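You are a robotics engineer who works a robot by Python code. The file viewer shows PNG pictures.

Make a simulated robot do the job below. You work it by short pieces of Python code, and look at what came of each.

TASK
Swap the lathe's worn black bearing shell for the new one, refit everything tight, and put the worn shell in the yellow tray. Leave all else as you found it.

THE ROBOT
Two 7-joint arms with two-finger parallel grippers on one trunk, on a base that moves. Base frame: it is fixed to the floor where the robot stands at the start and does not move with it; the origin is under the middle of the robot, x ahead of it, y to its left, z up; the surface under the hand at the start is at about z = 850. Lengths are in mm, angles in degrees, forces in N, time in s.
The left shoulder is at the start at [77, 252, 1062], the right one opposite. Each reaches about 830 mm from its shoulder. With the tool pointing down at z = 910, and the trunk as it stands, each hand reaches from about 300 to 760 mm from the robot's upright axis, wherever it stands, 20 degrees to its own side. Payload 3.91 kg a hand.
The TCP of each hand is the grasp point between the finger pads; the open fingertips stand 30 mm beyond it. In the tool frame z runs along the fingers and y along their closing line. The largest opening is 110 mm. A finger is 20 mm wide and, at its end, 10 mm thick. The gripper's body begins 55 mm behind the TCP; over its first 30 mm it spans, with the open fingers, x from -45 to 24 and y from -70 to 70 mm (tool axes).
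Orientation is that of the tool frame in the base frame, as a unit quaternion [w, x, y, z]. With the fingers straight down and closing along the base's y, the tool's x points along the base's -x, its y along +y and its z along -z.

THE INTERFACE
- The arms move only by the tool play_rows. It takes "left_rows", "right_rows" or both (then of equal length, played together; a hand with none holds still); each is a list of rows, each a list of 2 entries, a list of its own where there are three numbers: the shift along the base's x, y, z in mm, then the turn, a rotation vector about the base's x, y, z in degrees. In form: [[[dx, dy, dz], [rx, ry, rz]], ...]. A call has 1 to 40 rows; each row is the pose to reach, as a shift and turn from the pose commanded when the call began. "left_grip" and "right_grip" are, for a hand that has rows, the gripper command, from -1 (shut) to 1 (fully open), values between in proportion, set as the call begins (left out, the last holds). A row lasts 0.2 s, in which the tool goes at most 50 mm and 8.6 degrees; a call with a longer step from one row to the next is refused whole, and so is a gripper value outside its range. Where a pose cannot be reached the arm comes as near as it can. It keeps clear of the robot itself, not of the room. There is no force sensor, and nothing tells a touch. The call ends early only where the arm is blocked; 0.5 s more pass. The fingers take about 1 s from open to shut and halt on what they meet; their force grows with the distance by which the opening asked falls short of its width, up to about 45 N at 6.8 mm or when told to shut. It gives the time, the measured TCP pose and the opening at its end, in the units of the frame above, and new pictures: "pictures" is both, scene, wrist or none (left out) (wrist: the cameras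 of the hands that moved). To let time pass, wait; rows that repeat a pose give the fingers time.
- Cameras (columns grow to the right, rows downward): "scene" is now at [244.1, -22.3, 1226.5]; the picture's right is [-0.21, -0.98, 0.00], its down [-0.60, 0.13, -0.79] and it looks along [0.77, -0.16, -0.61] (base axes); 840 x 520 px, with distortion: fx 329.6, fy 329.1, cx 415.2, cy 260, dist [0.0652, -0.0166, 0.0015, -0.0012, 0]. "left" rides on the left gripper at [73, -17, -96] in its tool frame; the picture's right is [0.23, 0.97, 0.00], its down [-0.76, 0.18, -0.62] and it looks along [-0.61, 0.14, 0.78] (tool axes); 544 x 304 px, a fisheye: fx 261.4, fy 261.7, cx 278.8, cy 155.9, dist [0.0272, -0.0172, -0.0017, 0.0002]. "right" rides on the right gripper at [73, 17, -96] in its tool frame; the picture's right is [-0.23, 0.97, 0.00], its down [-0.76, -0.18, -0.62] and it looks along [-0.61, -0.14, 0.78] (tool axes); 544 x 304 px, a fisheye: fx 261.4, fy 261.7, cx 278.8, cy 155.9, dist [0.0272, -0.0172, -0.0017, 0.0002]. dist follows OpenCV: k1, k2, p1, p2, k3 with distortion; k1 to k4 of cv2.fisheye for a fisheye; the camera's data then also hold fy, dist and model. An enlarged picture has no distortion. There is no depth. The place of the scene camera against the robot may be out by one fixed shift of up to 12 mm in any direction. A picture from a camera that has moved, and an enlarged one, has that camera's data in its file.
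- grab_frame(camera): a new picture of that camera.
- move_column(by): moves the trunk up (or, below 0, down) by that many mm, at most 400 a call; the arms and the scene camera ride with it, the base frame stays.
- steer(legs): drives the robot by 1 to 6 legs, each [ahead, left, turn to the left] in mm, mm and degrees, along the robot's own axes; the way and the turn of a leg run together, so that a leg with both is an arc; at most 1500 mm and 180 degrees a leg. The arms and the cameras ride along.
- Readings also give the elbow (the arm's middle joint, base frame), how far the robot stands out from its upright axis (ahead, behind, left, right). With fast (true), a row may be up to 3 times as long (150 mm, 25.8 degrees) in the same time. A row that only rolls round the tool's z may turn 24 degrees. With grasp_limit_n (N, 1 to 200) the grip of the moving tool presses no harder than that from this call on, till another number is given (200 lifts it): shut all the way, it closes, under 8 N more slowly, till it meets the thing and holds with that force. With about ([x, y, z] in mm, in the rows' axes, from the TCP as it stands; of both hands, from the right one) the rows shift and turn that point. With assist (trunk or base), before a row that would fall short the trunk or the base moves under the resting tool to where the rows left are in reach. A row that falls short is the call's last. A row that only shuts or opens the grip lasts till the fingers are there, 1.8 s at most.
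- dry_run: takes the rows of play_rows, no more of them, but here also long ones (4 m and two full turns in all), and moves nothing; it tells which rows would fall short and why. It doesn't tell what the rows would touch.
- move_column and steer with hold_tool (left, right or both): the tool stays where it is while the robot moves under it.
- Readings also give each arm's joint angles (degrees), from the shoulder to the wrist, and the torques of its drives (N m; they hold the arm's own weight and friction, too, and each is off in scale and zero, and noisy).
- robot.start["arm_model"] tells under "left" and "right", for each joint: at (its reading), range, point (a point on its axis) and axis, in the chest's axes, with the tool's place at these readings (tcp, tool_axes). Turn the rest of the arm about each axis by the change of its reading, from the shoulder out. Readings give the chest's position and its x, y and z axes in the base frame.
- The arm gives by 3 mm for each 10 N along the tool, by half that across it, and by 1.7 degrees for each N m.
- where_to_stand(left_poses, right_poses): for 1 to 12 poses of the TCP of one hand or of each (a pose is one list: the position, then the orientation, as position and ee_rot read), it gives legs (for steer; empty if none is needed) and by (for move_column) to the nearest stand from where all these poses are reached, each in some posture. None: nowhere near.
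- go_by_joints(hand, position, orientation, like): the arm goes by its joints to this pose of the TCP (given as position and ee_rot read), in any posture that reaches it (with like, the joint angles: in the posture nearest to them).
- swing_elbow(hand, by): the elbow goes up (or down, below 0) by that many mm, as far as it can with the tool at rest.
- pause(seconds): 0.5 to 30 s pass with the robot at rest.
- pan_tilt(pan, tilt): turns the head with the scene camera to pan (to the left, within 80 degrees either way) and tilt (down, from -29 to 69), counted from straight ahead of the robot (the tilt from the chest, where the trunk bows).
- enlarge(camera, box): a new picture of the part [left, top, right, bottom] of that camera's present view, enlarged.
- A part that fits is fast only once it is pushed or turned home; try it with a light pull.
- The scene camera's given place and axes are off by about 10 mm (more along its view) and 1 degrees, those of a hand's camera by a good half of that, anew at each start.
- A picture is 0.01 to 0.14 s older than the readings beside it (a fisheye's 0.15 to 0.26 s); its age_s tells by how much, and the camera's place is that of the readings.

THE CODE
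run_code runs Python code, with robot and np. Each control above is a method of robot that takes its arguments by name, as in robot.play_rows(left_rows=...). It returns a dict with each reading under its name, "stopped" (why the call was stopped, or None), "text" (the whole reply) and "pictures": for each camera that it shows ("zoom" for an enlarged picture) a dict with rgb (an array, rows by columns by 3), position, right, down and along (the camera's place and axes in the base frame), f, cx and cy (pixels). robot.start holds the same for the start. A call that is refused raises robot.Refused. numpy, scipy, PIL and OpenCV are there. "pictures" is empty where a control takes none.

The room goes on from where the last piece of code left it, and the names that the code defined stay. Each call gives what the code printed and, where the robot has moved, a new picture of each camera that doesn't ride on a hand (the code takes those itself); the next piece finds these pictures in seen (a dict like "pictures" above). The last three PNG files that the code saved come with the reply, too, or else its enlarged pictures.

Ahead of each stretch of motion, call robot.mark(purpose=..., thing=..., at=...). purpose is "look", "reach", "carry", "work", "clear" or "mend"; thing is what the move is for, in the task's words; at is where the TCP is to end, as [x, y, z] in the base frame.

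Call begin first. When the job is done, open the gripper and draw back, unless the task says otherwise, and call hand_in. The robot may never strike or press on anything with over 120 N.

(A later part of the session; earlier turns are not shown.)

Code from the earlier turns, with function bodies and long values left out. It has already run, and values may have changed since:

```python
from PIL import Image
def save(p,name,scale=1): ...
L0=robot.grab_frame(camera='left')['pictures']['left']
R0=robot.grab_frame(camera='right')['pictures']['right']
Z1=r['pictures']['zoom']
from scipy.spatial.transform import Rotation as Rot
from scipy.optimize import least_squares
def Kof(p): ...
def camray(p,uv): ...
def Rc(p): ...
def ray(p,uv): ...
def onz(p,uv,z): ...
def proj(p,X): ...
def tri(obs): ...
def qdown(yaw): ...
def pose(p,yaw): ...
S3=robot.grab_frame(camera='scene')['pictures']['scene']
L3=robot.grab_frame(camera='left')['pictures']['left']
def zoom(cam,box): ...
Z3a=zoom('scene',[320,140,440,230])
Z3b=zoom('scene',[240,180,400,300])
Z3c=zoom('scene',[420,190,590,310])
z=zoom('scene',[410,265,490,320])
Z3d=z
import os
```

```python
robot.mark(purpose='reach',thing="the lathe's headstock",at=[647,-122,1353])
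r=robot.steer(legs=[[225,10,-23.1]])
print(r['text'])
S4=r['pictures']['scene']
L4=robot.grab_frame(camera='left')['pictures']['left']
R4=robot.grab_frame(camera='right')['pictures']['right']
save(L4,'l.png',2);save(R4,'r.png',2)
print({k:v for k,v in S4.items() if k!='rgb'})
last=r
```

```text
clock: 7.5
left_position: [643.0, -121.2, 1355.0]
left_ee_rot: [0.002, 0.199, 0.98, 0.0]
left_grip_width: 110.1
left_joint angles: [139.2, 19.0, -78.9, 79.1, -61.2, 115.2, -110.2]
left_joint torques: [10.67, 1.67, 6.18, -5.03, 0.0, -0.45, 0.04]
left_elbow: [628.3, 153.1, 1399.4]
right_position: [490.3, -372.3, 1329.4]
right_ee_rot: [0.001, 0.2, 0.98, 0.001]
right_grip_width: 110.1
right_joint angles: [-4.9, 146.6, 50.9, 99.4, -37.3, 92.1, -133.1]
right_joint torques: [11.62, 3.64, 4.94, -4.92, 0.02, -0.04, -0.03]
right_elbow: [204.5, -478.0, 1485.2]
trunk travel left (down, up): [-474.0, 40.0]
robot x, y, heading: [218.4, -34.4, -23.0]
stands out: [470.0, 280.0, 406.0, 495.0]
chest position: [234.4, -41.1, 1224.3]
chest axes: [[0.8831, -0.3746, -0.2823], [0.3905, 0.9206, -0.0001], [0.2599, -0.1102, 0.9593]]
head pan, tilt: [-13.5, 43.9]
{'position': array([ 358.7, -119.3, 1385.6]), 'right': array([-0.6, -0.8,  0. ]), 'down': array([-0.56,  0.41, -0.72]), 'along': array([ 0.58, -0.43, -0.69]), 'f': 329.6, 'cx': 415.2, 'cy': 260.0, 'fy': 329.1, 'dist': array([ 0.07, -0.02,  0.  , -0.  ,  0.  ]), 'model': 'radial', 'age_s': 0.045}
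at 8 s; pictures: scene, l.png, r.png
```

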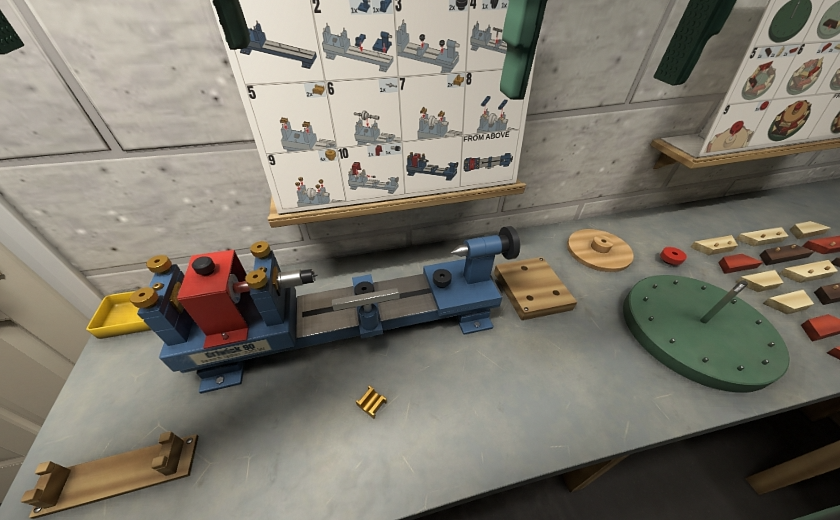

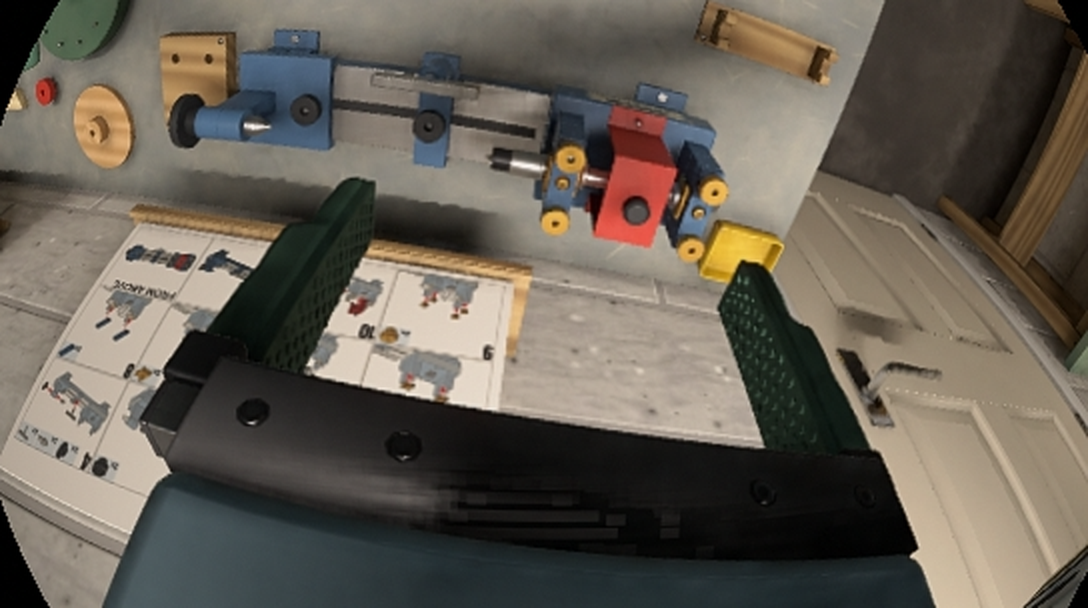

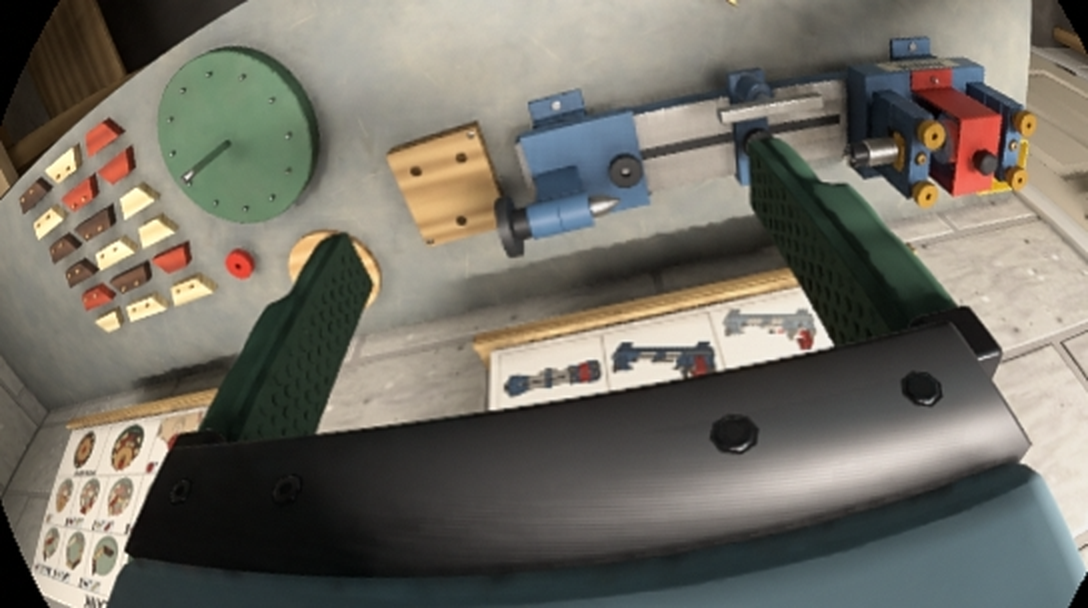

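```python
Z4a=zoom('scene',[115,230,325,360]);Z4b=zoom('scene',[10,355,270,520]);Z4c=zoom('scene',[340,260,520,430]);Z4d=zoom('scene',[335,380,410,425])
ZL4a=zoom('left',[240,35,380,140]);ZL4b=zoom('left',[330,0,430,60]);ZL4c=zoom('left',[110,5,240,90])
ZR4a=zoom('right',[420,10,530,110]);ZR4b=zoom('right',[250,30,340,120])
save(Z4a,'a.png');save(ZL4a,'b.png');save(ZR4a,'c.png')
for p in (Z4a,ZL4a,ZR4a): print(p['rgb'].shape,{k:v for k,v in p.items() if k!='rgb'})
```

```text
(519, 840, 3) {'position': array([ 358.7, -119.3, 1385.6]), 'right': array([-0.6, -0.8,  0. ]), 'down': array([-0.56,  0.41, -0.72]), 'along': array([ 0.58, -0.43, -0.69]), 'f': 1328.9, 'cx': 1179.5, 'cy': 120.5, 'age_s': 0.045}
(544, 544, 3) {'position': array([ 569.4, -107.2, 1450.6]), 'right': array([ 0.17,  0.99, -0.  ]), 'down': array([ 0.77, -0.13,  0.63]), 'along': array([ 0.62, -0.11, -0.78]), 'f': 909.5, 'cx': 145.7, 'cy': 537.1, 'age_s': 0.217}
(544, 544, 3) {'position': array([ 430.9, -324.7, 1424.3]), 'right': array([0.59, 0.81, 0.  ]), 'down': array([ 0.63, -0.46,  0.62]), 'along': array([ 0.5 , -0.37, -0.78]), 'f': 485.1, 'cx': -292.0, 'cy': 561.6, 'age_s': 0.242}
at 8 s; pictures: a.png, b.png, c.png
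```

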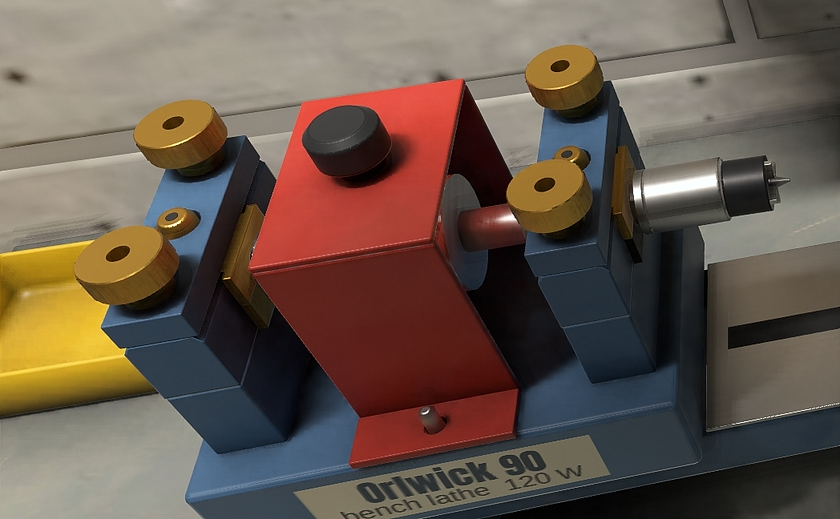

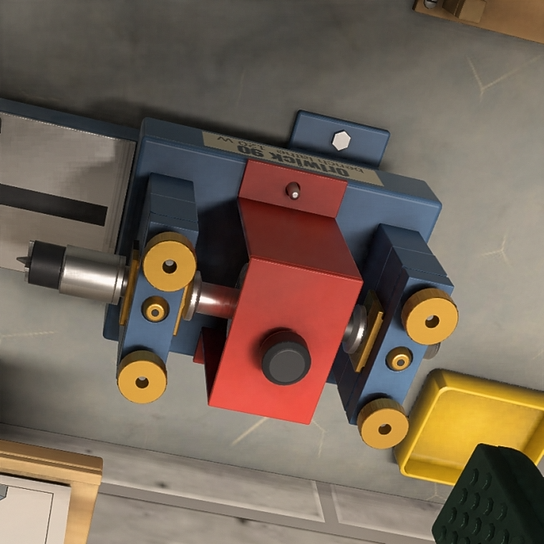

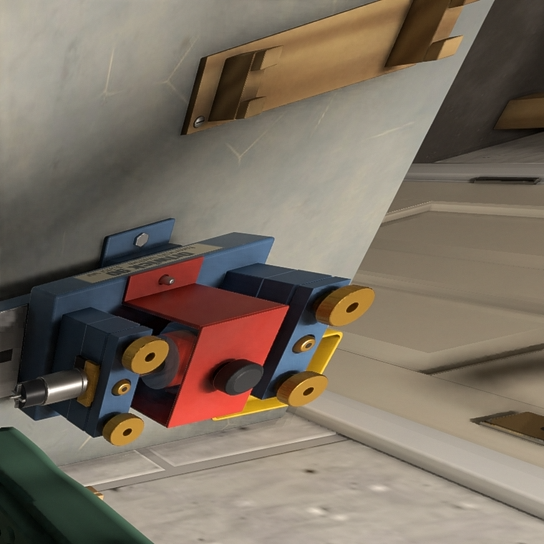

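```python
save(Z4c,'a.png');save(ZL4c,'b.png');save(ZR4b,'c.png')
```

```text
at 8 s; pictures: a.png, b.png, c.png
```

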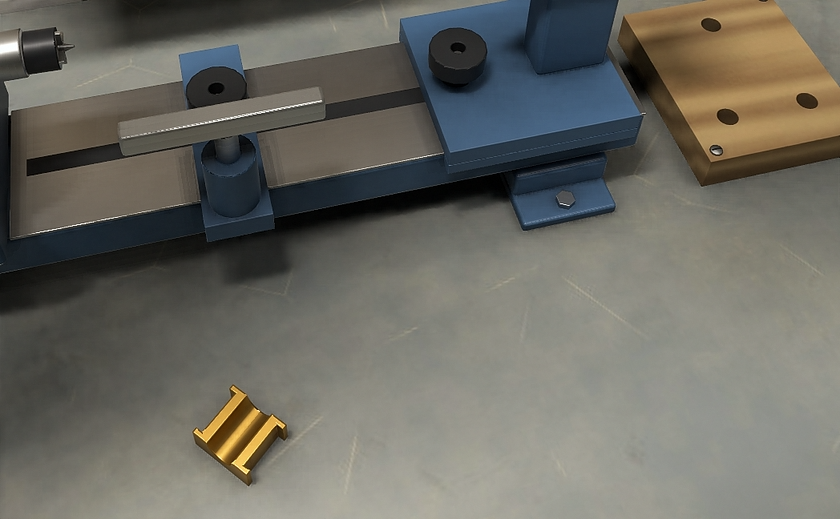

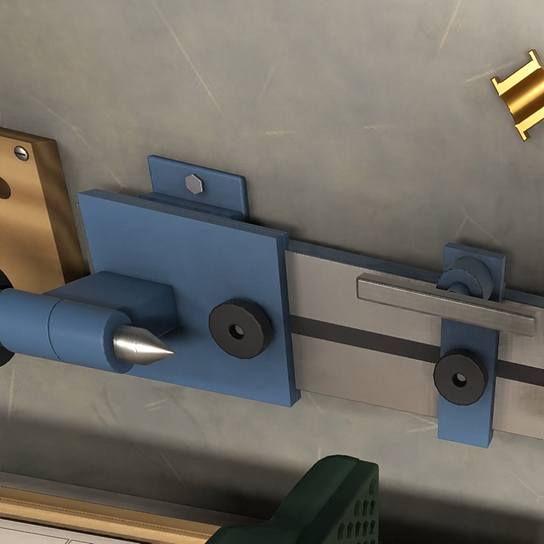

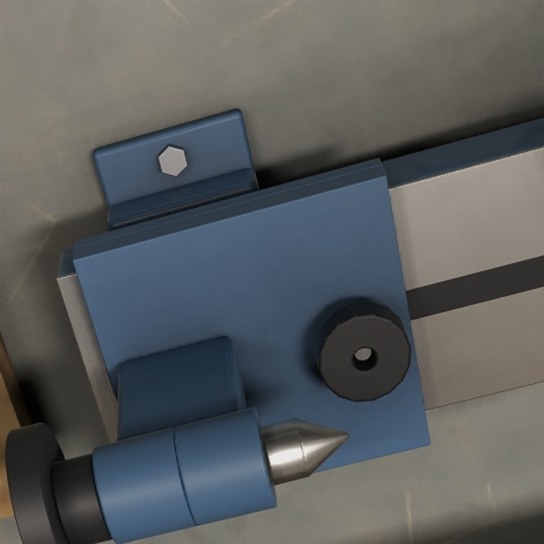

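```python
save(Z4b,'a.png');save(ZL4b,'b.png');save(Z4d,'c.png')
```

```text
at 8 s; pictures: a.png, b.png, c.png
```

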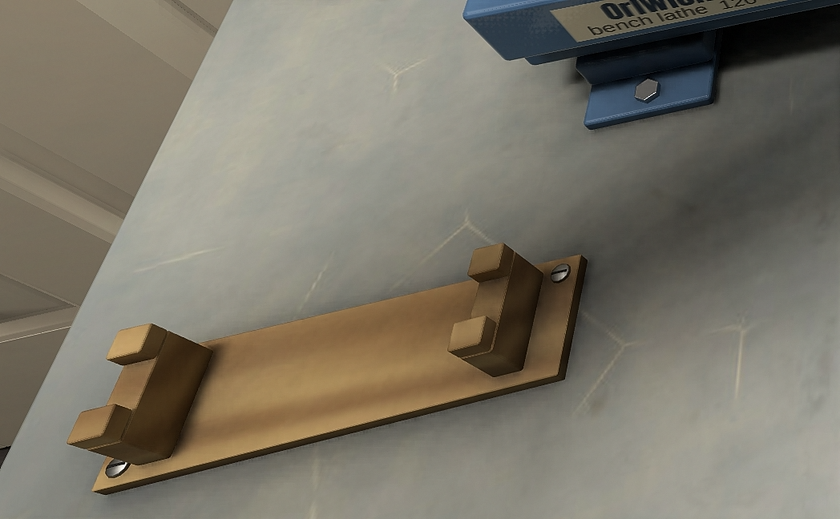

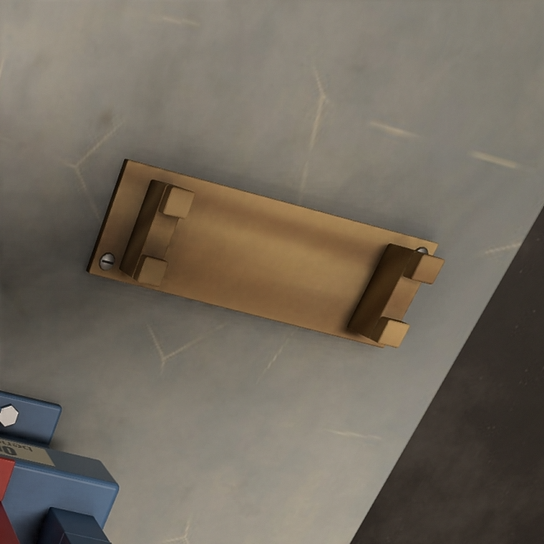

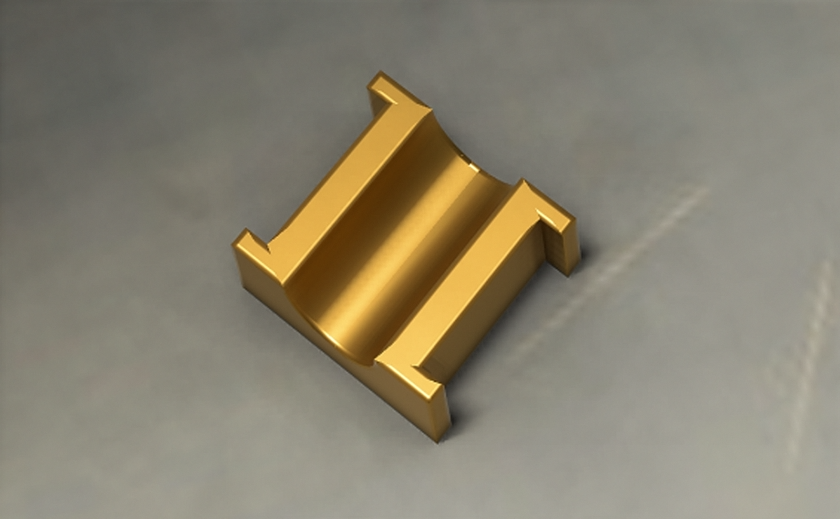

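```python
ZF1=zoom('left',[130,80,210,160]);ZF2=zoom('left',[345,120,425,200])
robot.mark(purpose='look',thing="the lathe's headstock",at=[643,-121,1355])
r=robot.pan_tilt(pan=20,tilt=44); last=r
print(r['text'])
S5=r['pictures']['scene']
save(ZF1,'a.png',1.5);save(ZF2,'b.png',1.5)
```

```text
clock: 8.9
left_position: [643.8, -120.9, 1352.8]
left_ee_rot: [0.002, 0.199, 0.98, 0.0]
left_grip_width: 110.1
left_joint angles: [139.2, 19.0, -78.9, 79.1, -61.2, 115.2, -110.2]
left_joint torques: [10.89, 1.72, 6.22, -5.58, 0.02, -0.36, 0.02]
left_elbow: [628.3, 153.1, 1399.4]
right_position: [490.9, -372.2, 1328.5]
right_ee_rot: [0.001, 0.2, 0.98, 0.001]
right_grip_width: 110.1
right_joint angles: [-4.9, 146.6, 50.9, 99.4, -37.3, 92.1, -133.1]
right_joint torques: [11.58, 3.03, 4.9, -4.95, 0.04, 0.04, -0.02]
right_elbow: [204.5, -478.0, 1485.2]
trunk travel left (down, up): [-474.0, 40.0]
robot x, y, heading: [218.6, -34.4, -23.0]
stands out: [470.0, 280.0, 405.0, 495.0]
chest position: [233.5, -40.6, 1225.7]
chest axes: [[0.8829, -0.3746, -0.283], [0.3906, 0.9206, 0.0], [0.2605, -0.1105, 0.9591]]
head pan, tilt: [20.0, 43.9]
at 9 s; pictures: scene, a.png, b.png
```

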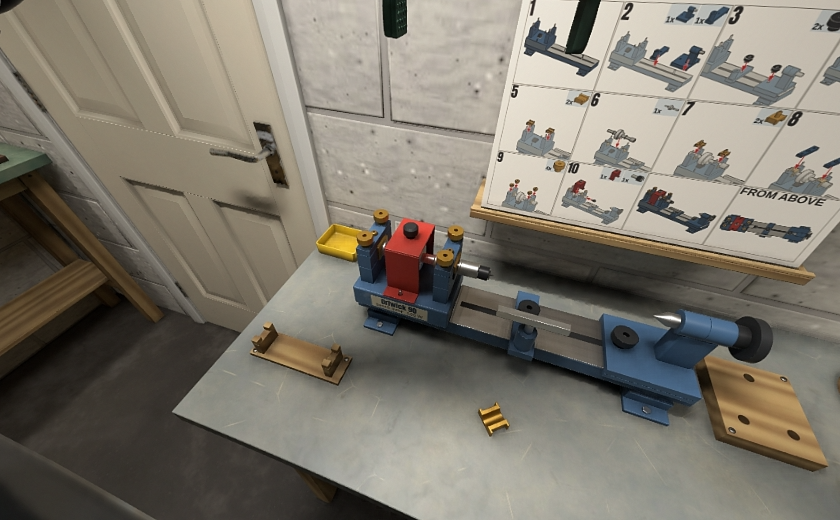

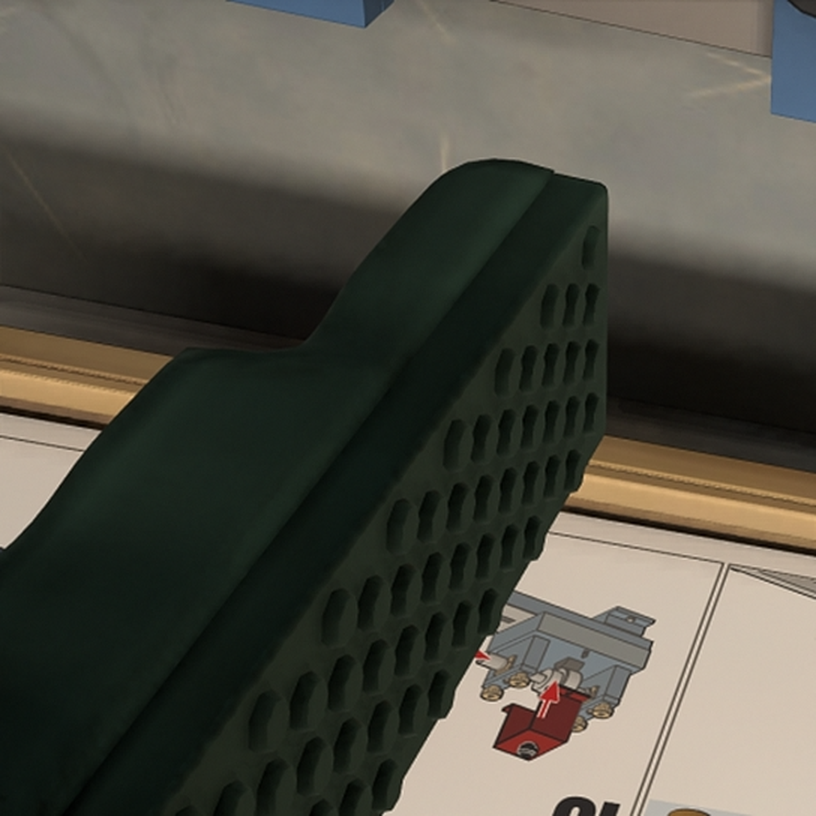

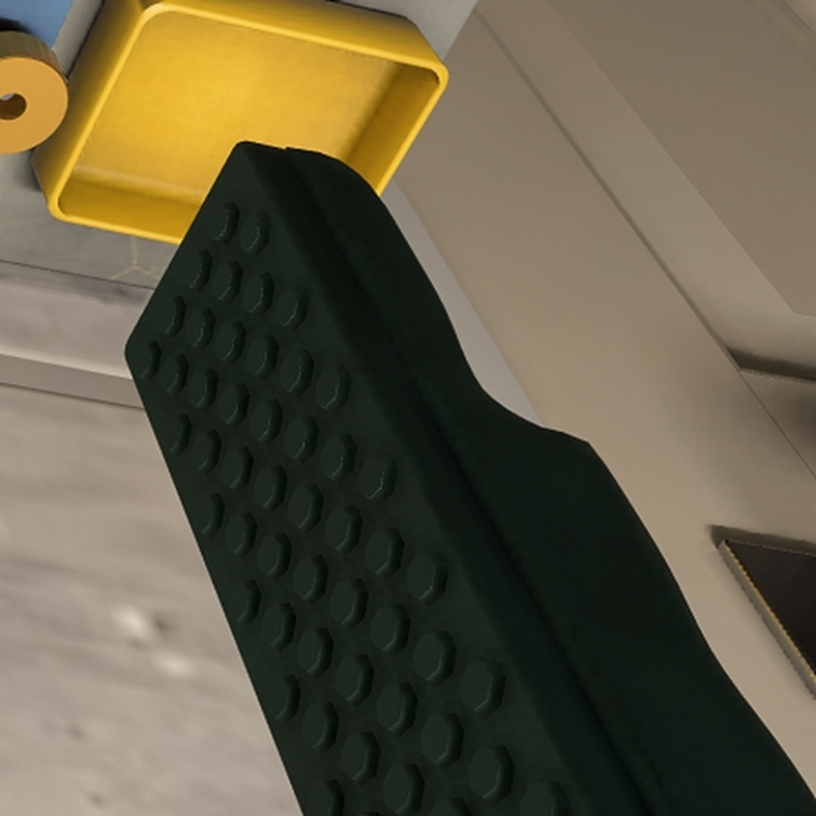

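```python
Z5a=zoom('scene',[345,200,505,310]);Z5b=zoom('scene',[240,290,420,400]);Z5c=zoom('scene',[460,280,760,450])
save(Z5a,'a.png');save(Z5b,'b.png');save(Z5c,'c.png')
```

```text
at 9 s; pictures: a.png, b.png, c.png
```

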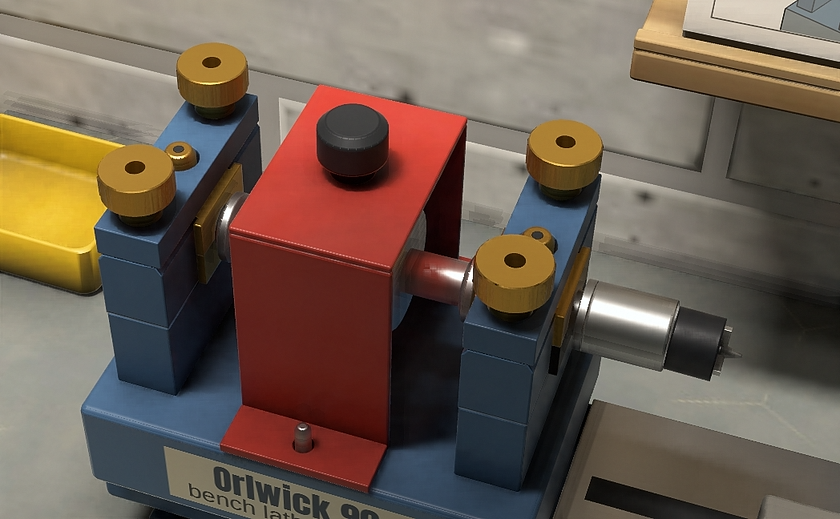

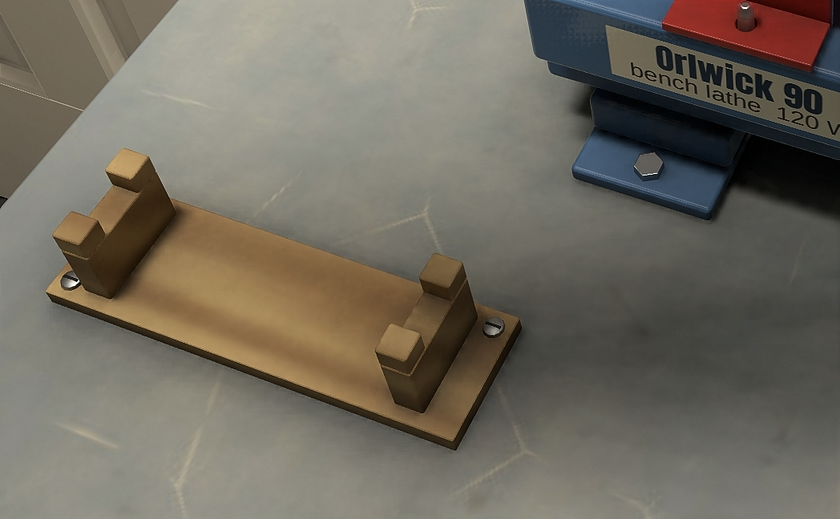

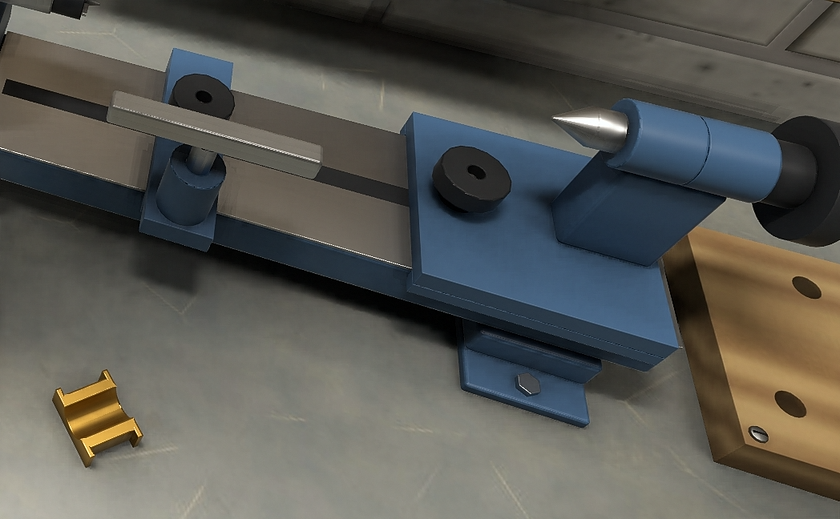

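```python
def q2R(q): return Rot.from_quat([q[1],q[2],q[3],q[0]]).as_matrix()
CT_L=np.array([73.,-17,-96])
# views: name -> (cam, station, pic)
V={}; OBS=[]
def addv(name,cam,st,p,obs,sig=1.0):
    V[name]=(cam,st,p)
    for o in list(OBS):
        if o[0]==name: OBS.remove(o)
    for k,uv in obs.items(): OBS.append((name,k,np.array(uv,float),sig))
addv('Z1','scene','s1',Z1,dict(nLF=[202,123],nLB=[265,60],nRF=[516,135],nRB=[545,70],tip=[700,211]),1.2)
addv('Z3a','scene','s3',Z3a,dict(nLF=[166,169],nLB=[222,86],nRF=[538,203],nRB=[571,115],tip=[758,295]),1.2)
addv('Z3b','scene','s3',Z3b,dict(bL=[568,300],scL=[142,423],scR=[472,409]),1.2)
addv('Z3c','scene','s3',Z3c,dict(bR=[628,355],tk=[548,137],tt=[603,51]),1.2)
addv('Z4a','scene','s4',Z4a,dict(nLF=[119.5,252],nLB=[173.5,123],nRF=[544,184],nRB=[560,66],oL=[173,217],oR=[566.5,154],tip=[790,179],gBR=[465,79.5],gBL=[303,102]))
addv('Z4b','scene','s4',Z4b,dict(bL=[646.5,89],scR=[560,272],Y1=[396,74],Y2=[467,222],Y3=[623,345]),1.5)
addv('Z4c','scene','s4',Z4c,dict(bR=[566,198],tk=[458,47.5],rk=[215.5,88],bs=[716,150]))
addv('Z5a','scene','s5',Z5a,dict(nLF=[135,167],nLB=[211.5,62.5],nRF=[515,260.5],nRB=[565.5,141.5],oL=[178,149.5],oR=[537.5,235],tip=[741,356],gBR=[467,117],gBL=[319,85]))
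addv('Z5b','scene','s5',Z5b,dict(bL=[648.5,164],scR=[493,326],Y2=[425,213],Y3=[526,452]),1.5)
addv('Z5c','scene','s5',Z5c,dict(bR=[528,382.5],tk=[476.5,172],rk=[203.5,96.5],bs=[759,434],tt=[553,117.5]))
addv('ZL4a','left','l4',ZL4a,dict(nLF=[431.5,321],nLB=[384.5,428.5],nRF=[169.5,266],nRB=[142,382],oL=[400,360],oR=[154.5,311],tip=[16,259],gBR=[207,406],gBL=[309,425],bL=[342,140.5],Y2=[482,88],Y1=[502,252]))
addv('ZL4b','left','l4',ZL4b,dict(scR=[107,261],Y2=[163,360],Y3=[75,166]),1.5)
addv('ZL4c','left','l4',ZL4c,dict(bR=[194,183.5],tk=[236,331],rk=[459.5,380],bs=[21,153],tt=[174,353]))
addv('ZR4a','right','r4',ZR4a,dict(nLF=[352,307],nLB=[309,392],nRF=[151,356.5],nRB=[127,432],oL=[307,346],oR=[124,388],bL=[142,240],scR=[199,122],Y1=[240,155]))
addv('ZR4b','right','r4',ZR4b,dict(bR=[172.5,160.5],tk=[364,358],tt=[349,435]))
addv('L3','left','l3',L3,dict(nLF=[204,181],bL=[216,123.5],bR=[84,51.5],tk=[76.5,88]),0.7)
addv('L0','left','l0',L0,dict(bL=[204,160],bR=[49,73],tk=[41,119]),0.7)
addv('R0','right','r0',R0,dict(bL=[392,166],bR=[193,147],tk=[212,198]),0.7)
PRE={'s1','s3','l3','l0','r0'}
# finger corners in the left camera, tool frame
Rt4=q2R([0.002,0.199,0.98,0.0]); Pt4=np.array([643.0,-121.2,1355.0])
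RCT=Rt4.T@Rc(L4); print(RCT, Rt4.T@(L4['position']-Pt4))
for p,X in ((ZF1,[10,-55,30]),(ZF1,[-10,-55,30]),(ZF2,[10,55,30]),(ZF2,[-10,55,30])): print(proj(p,Pt4+Rt4@np.array(X))*1.5)
print(L4['position'],Rc(L4).T)
```

```text
[[ 0.23 -0.76 -0.61]
 [ 0.97  0.18  0.14]
 [ 0.   -0.62  0.78]] [ 72.86 -15.74 -95.9 ]
[538.53 133.34]
[542.59 409.87]
[252.91  98.85]
[126.06 331.56]
[ 569.4 -107.2 1450.6] [[ 0.17  0.99 -0.  ]
 [ 0.77 -0.13  0.63]
 [ 0.62 -0.11 -0.78]]
at 9 s; pictures: none, as the robot has not moved
```

```python
RCT=Rt4.T@Rc(L4)
_M=np.array([[0.23,0.97,0],[-0.76,0.18,-0.62],[-0.61,0.14,0.78]]).T
print(np.round(RCT,4))
FING=[(ZF1,np.array([607,183])/1.5,(1,-1)),(ZF1,np.array([607,440])/1.5,(-1,-1)),(ZF2,np.array([240,141])/1.5,(1,1)),(ZF2,np.array([124,355])/1.5,(-1,1))]
CAMS=['scene','left','right']
CAL={c:np.zeros(6) for c in CAMS}; STC={}; LM={}; BASEC=np.zeros(3); FG=np.array([10,55,30.])
STSIG={}
def corr(p,cam,st=None,cal=None,stc=None,basec=None):
    cal=CAL if cal is None else cal; stc=STC if stc is None else stc; basec=BASEC if basec is None else basec
    R=Rc(p); P=np.array(p['position'],float); c=cal[cam]
    P=P+R@c[:3]; R=R@Rot.from_rotvec(np.radians(c[3:])).as_matrix()
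    if st in stc:
        s=stc[st]; P=P+s[:3]; R=Rot.from_rotvec(np.radians(s[3:])).as_matrix()@R
    if st in PRE:
        Rb=Rot.from_euler('z',basec[2],degrees=True).as_matrix(); P=Rb@P+[basec[0],basec[1],0]; R=Rb@R
    q=dict(p); q.update(position=P,right=R[:,0],down=R[:,1],along=R[:,2]); return q
def cv(name): cam,st,p=V[name]; return corr(p,cam,st)
EXTRA=[]
def BA(verbose=True):
    global BASEC,FG
    sts=sorted({V[o[0]][1] for o in OBS}); lms=sorted({o[1] for o in OBS})
    for k in lms:
        if k not in LM:
            ob=[(cv(o[0]),o[2]) for o in OBS if o[1]==k]; LM[k]=tri(ob)[0]
    x0=np.concatenate([CAL[c] for c in CAMS]+[BASEC,FG]+[STC.get(s,np.zeros(6)) for s in sts]+[LM[k] for k in lms])
    byv={}
    for o in OBS: byv.setdefault(o[0],[]).append(o)
    def un(x):
        cal={c:x[6*i:6*i+6] for i,c in enumerate(CAMS)}; b=x[18:21]; fg=x[21:24]
        stc={s:x[24+6*i:30+6*i] for i,s in enumerate(sts)}; o=24+6*len(sts)
        return cal,b,fg,stc,{k:x[o+3*i:o+3*i+3] for i,k in enumerate(lms)}
    def res(x,det=False):
        cal,b,fg,stc,lm=un(x); out=[]; D={}
        for v,os_ in byv.items():
            cam,st,p=V[v]; q=corr(p,cam,st,cal,stc,b)
            e=proj(q,[lm[o[1]] for o in os_]).reshape(-1,2)-[o[2] for o in os_]
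            D[v]={o[1]:np.round(ee,1).tolist() for o,ee in zip(os_,e)}
            out.append((e/np.array([o[3] for o in os_])[:,None]).ravel())
        for i,(p,uv,sg) in enumerate(FING):
            q=dict(p); q.update(position=CT_L,right=RCT[:,0],down=RCT[:,1],along=RCT[:,2]); q=corr(q,'left',None,cal,stc,b)
            e=proj(q,[sg[0]*fg[0],sg[1]*fg[1],fg[2]])-uv; out.append(e/3); D['f%d'%i]=np.round(e,1)
        out.append((fg-[9.8,55,30])/[0.5,1,1])
        out+= [cal['scene']/[8,8,10,1,1,1],cal['left']/[4,4,5,.6,.6,.6],cal['right']/[4,4,5,.6,.6,.6],b/[5,5,.3]]
        for s in sts: out.append(stc[s]/STSIG.get(s,[.7,.7,.7,.1,.1,.1]))
        for f in EXTRA: out.append(np.atleast_1d(f(lm)))
        return D if det else np.concatenate(out)
    s=least_squares(res,x0,loss='soft_l1',f_scale=2.0,x_scale='jac')
    cal,b,fg,stc,lm=un(s.x); CAL.update(cal); STC.update(stc); LM.update(lm); BASEC=b; FG=fg
    sd=np.sqrt(np.diag(np.linalg.pinv(s.jac.T@s.jac))); scal,sb,sfg,sstc,slm=un(sd)
    if verbose:
        print('cost',s.cost,len(s.fun)-len(x0))
        for c in CAMS: print(c,CAL[c],'+-',scal[c])
        print('base',b,'fg',fg)
        for st in sts: print(st,stc[st])
        for v,d in res(s.x,True).items():
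            if isinstance(d,dict):
                bad={k:e for k,e in d.items() if max(map(abs,e))>1.5}
                if bad: print(v,bad)
            else: print(v,d)
        for k in lms: print(k,LM[k],'+-',slm[k])
EXTRA.append(lambda lm:np.array([lm['nLF'][2]-lm['nLB'][2],lm['nLF'][2]-lm['nRF'][2],lm['nLF'][2]-lm['nRB'][2],lm['bL'][2]-lm['bR'][2],lm['Y1'][2]-lm['Y2'][2],lm['Y1'][2]-lm['Y3'][2],lm['tip'][2]-lm['tt'][2]])/0.3)
BA()
```

```text
[[ 0.23 -0.76 -0.61]
 [ 0.97  0.18  0.14]
 [ 0.   -0.62  0.78]]
cost 274.324597634916 143
scene [ 4.89  8.25  4.54 -0.14 -0.49 -1.09] +- [1.34 1.79 1.55 0.17 0.18 0.12]
left [ 0.69 -0.96 -7.5  -0.01 -0.39 -0.5 ] +- [0.55 0.82 1.76 0.23 0.17 0.12]
right [-5.09  2.87  7.3  -1.23  0.51  0.73] +- [2.21 1.89 2.26 0.25 0.2  0.17]
base [-1.58  0.15  0.03] fg [ 9.84 55.33 29.72]
l0 [ 0.01 -0.38  0.28 -0.15 -0.02 -0.02]
l3 [ 0.09  0.25  0.36 -0.01 -0.04  0.04]
l4 [-0.09 -0.14 -0.43  0.11  0.01  0.  ]
r0 [-0.14  0.11  0.21  0.02 -0.    0.01]
r4 [ 0.12 -0.35 -0.25 -0.01 -0.02 -0.01]
s1 [-0.15  0.04 -0.07  0.02  0.02  0.  ]
s3 [ 0.16 -0.03 -0.1   0.02  0.01 -0.01]
s4 [-1.05  0.3   0.19 -0.    0.02  0.02]
s5 [ 1.05  0.18 -0.2  -0.02 -0.06  0.01]
Z4b {'Y3': [2.2, 0.2]}
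ZL4a {'Y1': [-0.1, -1.6]}
ZR4a {'nLB': [-1.6, -1.3], 'Y1': [22.7, 96.1]}
L0 {'tk': [-0.5, 1.7]}
f0 [1.1 0.3]
f1 [-0.4 -1.9]
f2 [1.1 0.1]
f3 [-1.2  1.1]
Y1 [837.82  89.72 842.72] +- [3.8  2.34 4.94]
Y2 [731.49  70.35 842.76] +- [2.93 2.04 4.94]
Y3 [632.57  21.18 842.74] +- [2.33 1.66 4.94]
bL [743.04 -18.38 857.27] +- [2.76 1.56 4.51]
bR [ 580.25 -430.86  857.32] +- [2.1  2.58 4.51]
bs [ 545.71 -522.04  873.53] +- [2.2 3.6 5. ]
gBL [ 833.19  -66.66 1035.86] +- [3.07 1.3  3.6 ]
gBR [ 813.19 -119.04 1035.37] +- [2.89 1.22 3.59]
nLB [ 836.26  -28.27 1044.21] +- [2.87 1.39 3.37]
nLF [ 778.21   -5.57 1044.19] +- [2.45 1.37 3.35]
nRB [ 788.48 -150.06 1044.13] +- [2.51 1.21 3.36]
nRF [ 730.13 -127.01 1044.18] +- [2.13 1.1  3.34]
oL [ 807.17  -16.97 1027.62] +- [2.81 1.41 3.55]
oR [ 758.6  -138.61 1028.56] +- [2.39 1.16 3.5 ]
rk [ 708.11 -269.86  944.81] +- [2.5  1.74 4.26]
scL [-1450.15  -689.98  2924.96] +- [5.33 9.57 5.71]
scR [675.85  35.75 853.08] +- [2.45 1.69 4.61]
tip [ 732.93 -207.52  995.85] +- [2.32 1.33 3.65]
tk [ 656.09 -401.57  942.33] +- [2.16 2.33 4.01]
tt [ 651.54 -412.6   995.86] +- [2.   2.36 3.65]
at 9 s; pictures: none, as the robot has not moved
```

```python
OBS[:]=[(o[0],'Y2',o[2],o[3]) if (o[0]=='ZR4a' and o[1]=='Y1') else o for o in OBS if o[1]!='scL']
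LM.pop('scL',None)
EXTRA.append(lambda lm:(lm['Y2'][2]-850)/6)
BA(False)
def setframe():
    global O,HD,RL
    O=(LM['nLF']+LM['nLB']+LM['nRF']+LM['nRB'])/4; O[2]=0
    d=LM['nLF']+LM['nLB']-LM['nRF']-LM['nRB']; HD=np.degrees(np.arctan2(d[1],d[0]))-90
    RL=Rot.from_euler('z',HD,degrees=True).as_matrix()
setframe(); print(O,HD)
def W(u,v=None,z=None):
    a=np.array(u,float) if v is None else np.array([u,v,z],float)
    return a@RL.T+O
def Lc(X): return (np.array(X,float)-O)@RL
for k in LM: print(k,Lc(LM[k]))
def Rtool(yaw,lean=0,side=0):
    # yaw from the lathe's frame; lean>0: fingertips point away from the robot
    return RL@Rot.from_euler('x',side,degrees=True).as_matrix()@Rot.from_euler('y',-lean,degrees=True).as_matrix()@Rot.from_euler('z',yaw,degrees=True).as_matrix()@np.diag([-1.,1,-1])
CMD=dict(p=np.array([643.2,-120.7,1354.0]),R=Rot.from_euler('z',-23.0,degrees=True).as_matrix()@np.diag([-1.,1,-1]))
CMD['a']=np.array([-23.0-HD,0,0]); CMD['g']=110
LOG=[]
def gcmd(w): return float(np.clip(w/55-1,-1,1))
def path(way,rad=40,vmax=46,acc=18,wmax=8.0,vend=None,slow=None):
    # way: list of (base position, angles); returns rows as (p,angles)
    P=[np.r_[CMD['p'],CMD['a']]]+[np.r_[w[0],(list(np.atleast_1d(w[1]))+[0,0])[:3]] for w in way]
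    rads=list(rad) if np.ndim(rad) else [rad]*len(P)
    D=[P[0]]
    def seg(a,b,n=120): D.extend(a+(b-a)*s for s in np.linspace(0,1,n)[1:])
    cur=P[0]
    for i in range(1,len(P)-1):
        a,b,c=P[i-1:i+2]; la=np.linalg.norm((b-a)[:3])+1e-9; lc=np.linalg.norm((c-b)[:3])+1e-9
        r=rads[i-1]
        s=b+(a-b)*min(r/la,0.5); e=b+(c-b)*min(r/lc,0.5)
        seg(cur,s); D.extend((1-t)**2*s+2*t*(1-t)*b+t*t*e for t in np.linspace(0,1,60)[1:]); cur=e
    seg(cur,P[-1]); D=np.array(D)
    dd=np.diff(D,axis=0); ds=np.maximum(np.linalg.norm(dd[:,:3],axis=1),np.linalg.norm(dd[:,3:],axis=1)*vmax/wmax)+1e-9
    s=np.r_[0,np.cumsum(ds)]; T=s[-1]
    sg=np.linspace(0,T,600)
    v=np.minimum(vmax,np.minimum(np.sqrt(2*acc*sg+4),np.sqrt(2*acc*(T-sg)+4)))
    for (a,b,vm) in (slow or []):
        a=a if a>=0 else T+a; b=b if b>0 else T+b
        dist=np.maximum(0,np.maximum(a-sg,sg-b)); v=np.minimum(v,np.sqrt(vm**2+2*acc*dist))
    t=np.r_[0,np.cumsum(np.diff(sg)/((v[1:]+v[:-1])/2))]; n=max(1,int(np.ceil(t[-1])))
    ss=np.interp(np.linspace(0,t[-1],n+1)[1:],t,sg)
    return [np.array([np.interp(x,s,D[:,j]) for j in range(6)]) for x in ss]
def torows(pp):
    rows=[];prev=np.zeros(3)
    for x in pp:
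        rv=Rot.from_matrix(Rtool(*x[3:])@CMD['R'].T).as_rotvec()
        rows.append([[round(float(a),3) for a in x[:3]-CMD['p']],[round(float(a),3) for a in np.degrees(rv)]])
    return rows
def dry(pp): return robot.dry_run(left_rows=torows(pp))['text']
def show(r):
    R=q2R(r['left_ee_rot']); e=Lc(r['left_position'])-Lc(CMD['p'])
    print('t%.1f'%r['clock'],'stop:',r['stopped'],'| cmd',Lc(CMD['p']),CMD['a'],'| err',e,np.degrees(RL.T@Rot.from_matrix(R@CMD['R'].T).as_rotvec()),'| w',r['left_grip_width'],'\n    q',np.array(r['left_joint angles']),'tq',np.array(r['left_joint torques']))
def play(pp,grip=None,lim=None,quiet=False):
    global last
    assert len(pp)<=40,len(pp)
    kw={}
    if grip is not None: kw['left_grip']=gcmd(grip); CMD['g']=grip
    if lim is not None: kw['grasp_limit_n']=lim
    r=robot.play_rows(left_rows=torows(pp),**kw); last=r
    CMD['p']=pp[-1][:3].copy(); CMD['a']=pp[-1][3:].copy(); CMD['R']=Rtool(*CMD['a'])
    LOG.append((CMD['p'].copy(),CMD['a'].copy(),{k:v for k,v in r.items() if k!='pictures'}))
    if not quiet: show(r)
    if r['stopped'] or 'short' in r['text'] or 'block' in r['text']:
        print(r['text']); raise RuntimeError('stopped')
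    return r
def here(): return np.r_[CMD['p'],CMD['a']]
def mark(purpose,thing,at): robot.mark(purpose=purpose,thing=thing,at=[round(float(a),1) for a in at])
pp=path([(W(-10,0,1190),0),(W(0,0,1150),0)])
print(len(pp),dry(pp))
print(dry(path([(W(-10,0,1190),0),(W(0,0,1070),0),(W(0,0,1190),0),(W(-45,195,1190),0),(W(-45,195,980),0)])))
```

```text
[782.32 -77.36   0.  ] -21.532090395797525
Y1 [-11.2  175.   846.51]
Y2 [-103.38  117.54  846.56]
Y3 [-176.79   35.95  846.51]
bL [-59.15  40.39 858.57]
bR [ -59.15 -402.    858.62]
bs [ -57.8  -499.08  874.86]
gBL [  42.14   28.5  1036.98]
gBR [  42.82  -27.4  1036.42]
nLB [  31.08   65.31 1045.16]
nLF [ -31.08   65.1  1045.15]
nRB [  31.28  -65.21 1045.1 ]
nRF [ -31.28  -65.2  1045.16]
oL [   0.09   65.24 1028.48]
oR [  -0.72  -65.56 1029.68]
rk [   0.49 -205.73  946.09]
scR [-141.29   66.01  854.46]
tip [   0.72 -138.85  996.99]
tk [   0.52 -346.94  943.52]
tt [   0.38 -358.78  997.01]
8 every row is in reach
every row is in reach
at 9 s; pictures: scene
```

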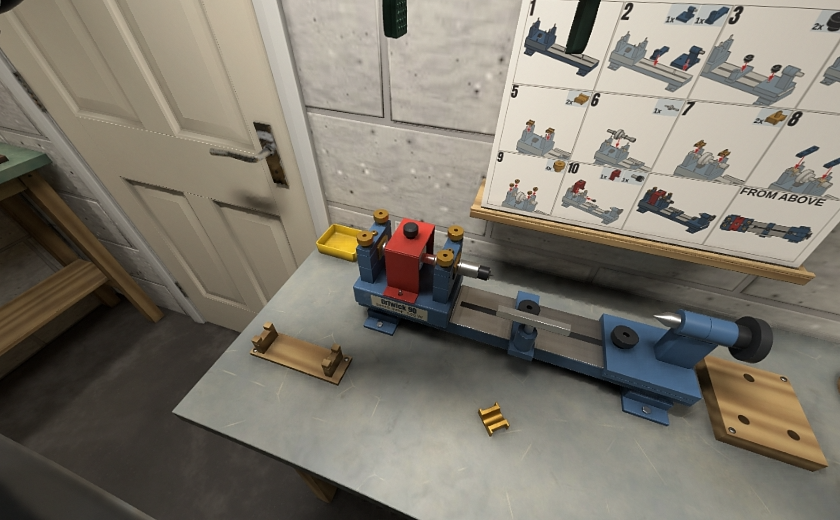

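```python
Z5d=zoom('scene',[300,170,520,280]);ZL4d=zoom('left',[225,105,400,215]);Z5e=zoom('scene',[460,0,640,230])
save(Z5d,'a.png');save(ZL4d,'b.png',1.5);save(Z5e,'c.png')
```

```text
at 9 s; pictures: a.png, b.png, c.png
```

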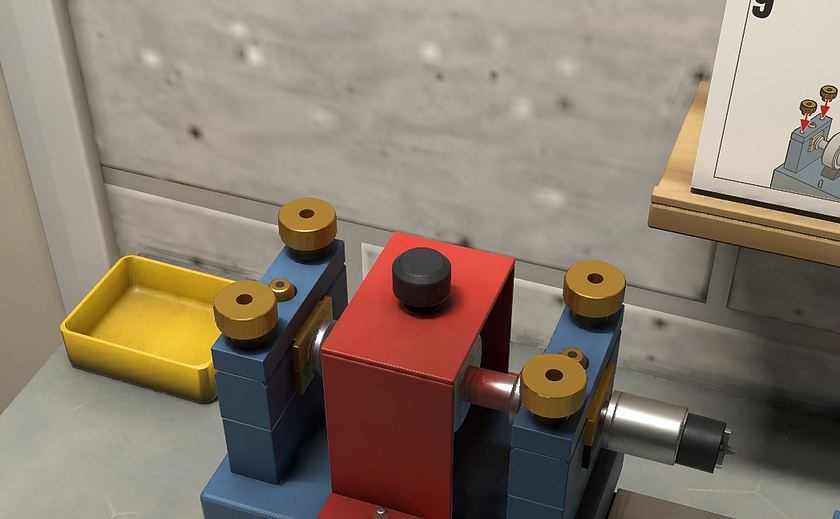

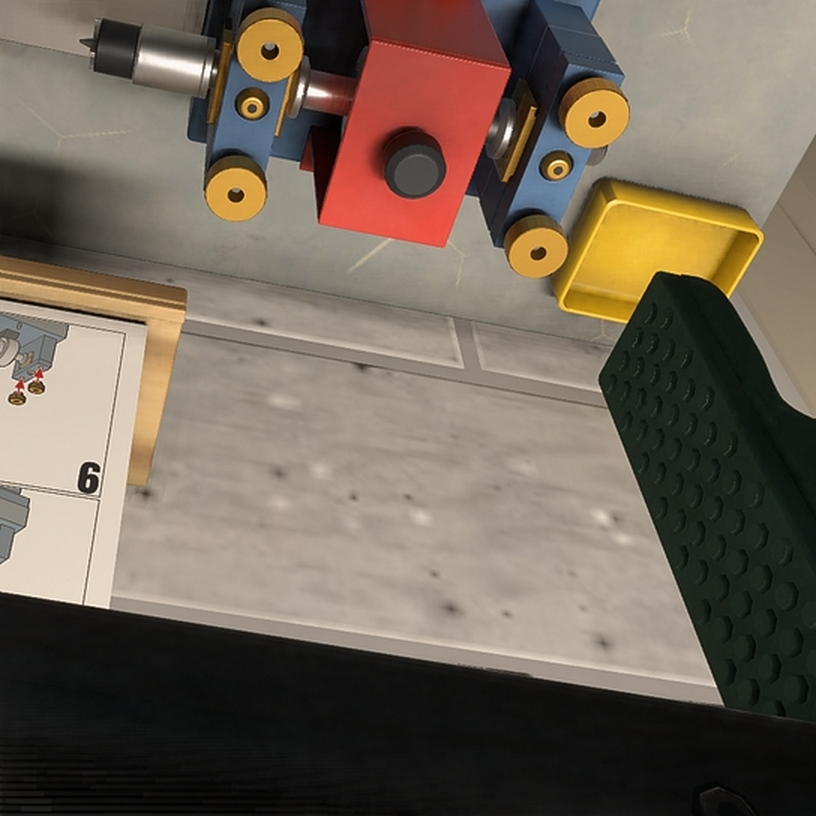

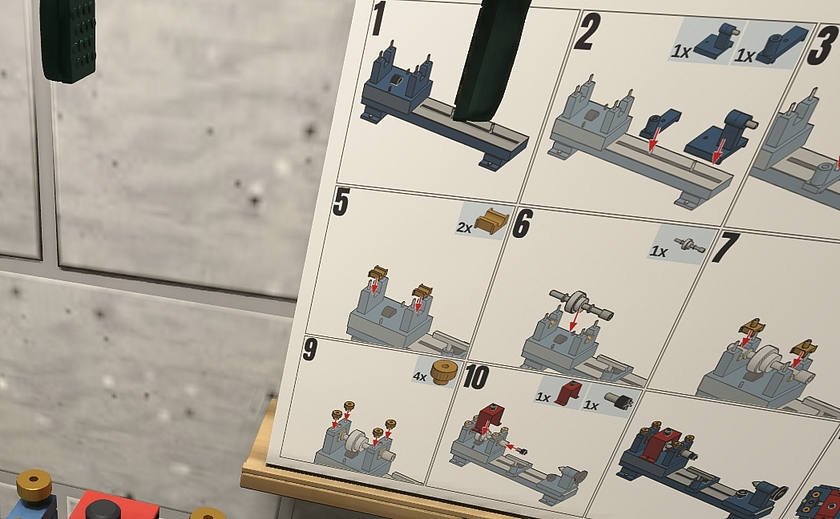

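```python
c5=corr(Z5d,'scene','s5'); c4=corr(ZL4d,'left','l4')
def T2(*ob):
    X,e=tri(ob); return Lc(X),e
k=1/1.5
print('shelf corner',T2((c5,[651,197]),(c4,np.array([185,307])*k)))
print('board corner',T2((c5,[692,187]),(c4,np.array([146,324])*k)))
print('wall spot',T2((c5,[494,76]),(c4,np.array([353,497])*k)))
print('tray FL',T2((c5,[61,327]),(c4,np.array([764,234])*k)))
print('tray FR',T2((c5,[207,368]),(c4,np.array([611,193])*k)))
print('knob',T2((c5,[422,263]),(c4,np.array([415,172])*k)),T2((cv('Z4a'),[342,128]),(cv('ZL4a'),[288,363.5])))
print('tray BL',Lc(onz(c5,[130,256],880)),'BR',Lc(onz(c4,np.array([560,310])*k,880)))
print('guard front top',T2((cv('Z5a'),[229,229]),(cv('ZL4a'),[363,279])))
print('pin',T2((cv('Z5a'),[303,425]),(cv('ZL4a'),[295,194.5]),(cv('Z4a'),[425,410])))
print('flange FL',T2((cv('Z5a'),[221,443]),(cv('ZL4a'),[347,181])))
print('flange FR',T2((cv('Z5a'),[370,487]),(cv('ZL4a'),[247,162])))
print('cap R FR',T2((cv('Z5a'),[532,341]),(cv('Z4a'),[599,243])))
```

```text
shelf corner (array([  85.51,  -76.  , 1052.61]), [array([0.8, 0.1]), array([0.5, 0. ])])
board corner (array([  96.74,  -91.33, 1054.28]), [array([0.1, 0. ]), array([0., 0.])])
wall spot (array([ 203.56,   33.18, 1026.12]), [array([0.9, 0.2]), array([0.7, 0. ])])
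tray FL (array([ 83.28, 258.98, 878.13]), [array([1.3, 0.4]), array([1. , 0.1])])
tray FR (array([ 72.71, 156.24, 887.17]), [array([0.4, 0.1]), array([0.3, 0. ])])
knob (array([   0.5 ,   -0.47, 1058.1 ]), [array([1. , 0.2]), array([0.7, 0. ])]) (array([   0.45,    0.56, 1056.4 ]), [array([-2.5,  1. ]), array([-1.7,  0.3])])
tray BL [155.85 254.3  880.  ] BR [158.07 161.57 880.  ]
guard front top (array([ -41.69,   27.39, 1038.24]), [array([-0.5, -0.1]), array([-0.4, -0. ])])
pin (array([-51.04,  -0.1 , 962.13]), [array([-0.4,  0.6]), array([-0.3,  0. ]), array([-0.3, -0.6])])
flange FL (array([-61.2 ,  27.11, 953.01]), [array([-0., -0.]), array([-0., -0.])])
flange FR (array([-58.02, -27.56, 948.07]), [array([-0.6, -0.1]), array([-0.4, -0. ])])
cap R FR (array([ -31.45,  -73.74, 1012.36]), [array([ 0.2, -0.7]), array([0.1, 0.6])])
at 9 s; pictures: none, as the robot has not moved
```

```python
ZL4e=zoom('left',[20,150,110,240]); ZL4f=zoom('left',[175,130,265,220])
save(ZL4e,'a.png',1.5);save(ZL4f,'b.png',1.5)
im=np.array(Image.open('pics/007_scene.png'))[150:520,470:840]
Image.fromarray(im).resize((1110,1110),Image.LANCZOS).save('c.png')
```

```text
at 9 s; pictures: a.png, b.png, c.png
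```

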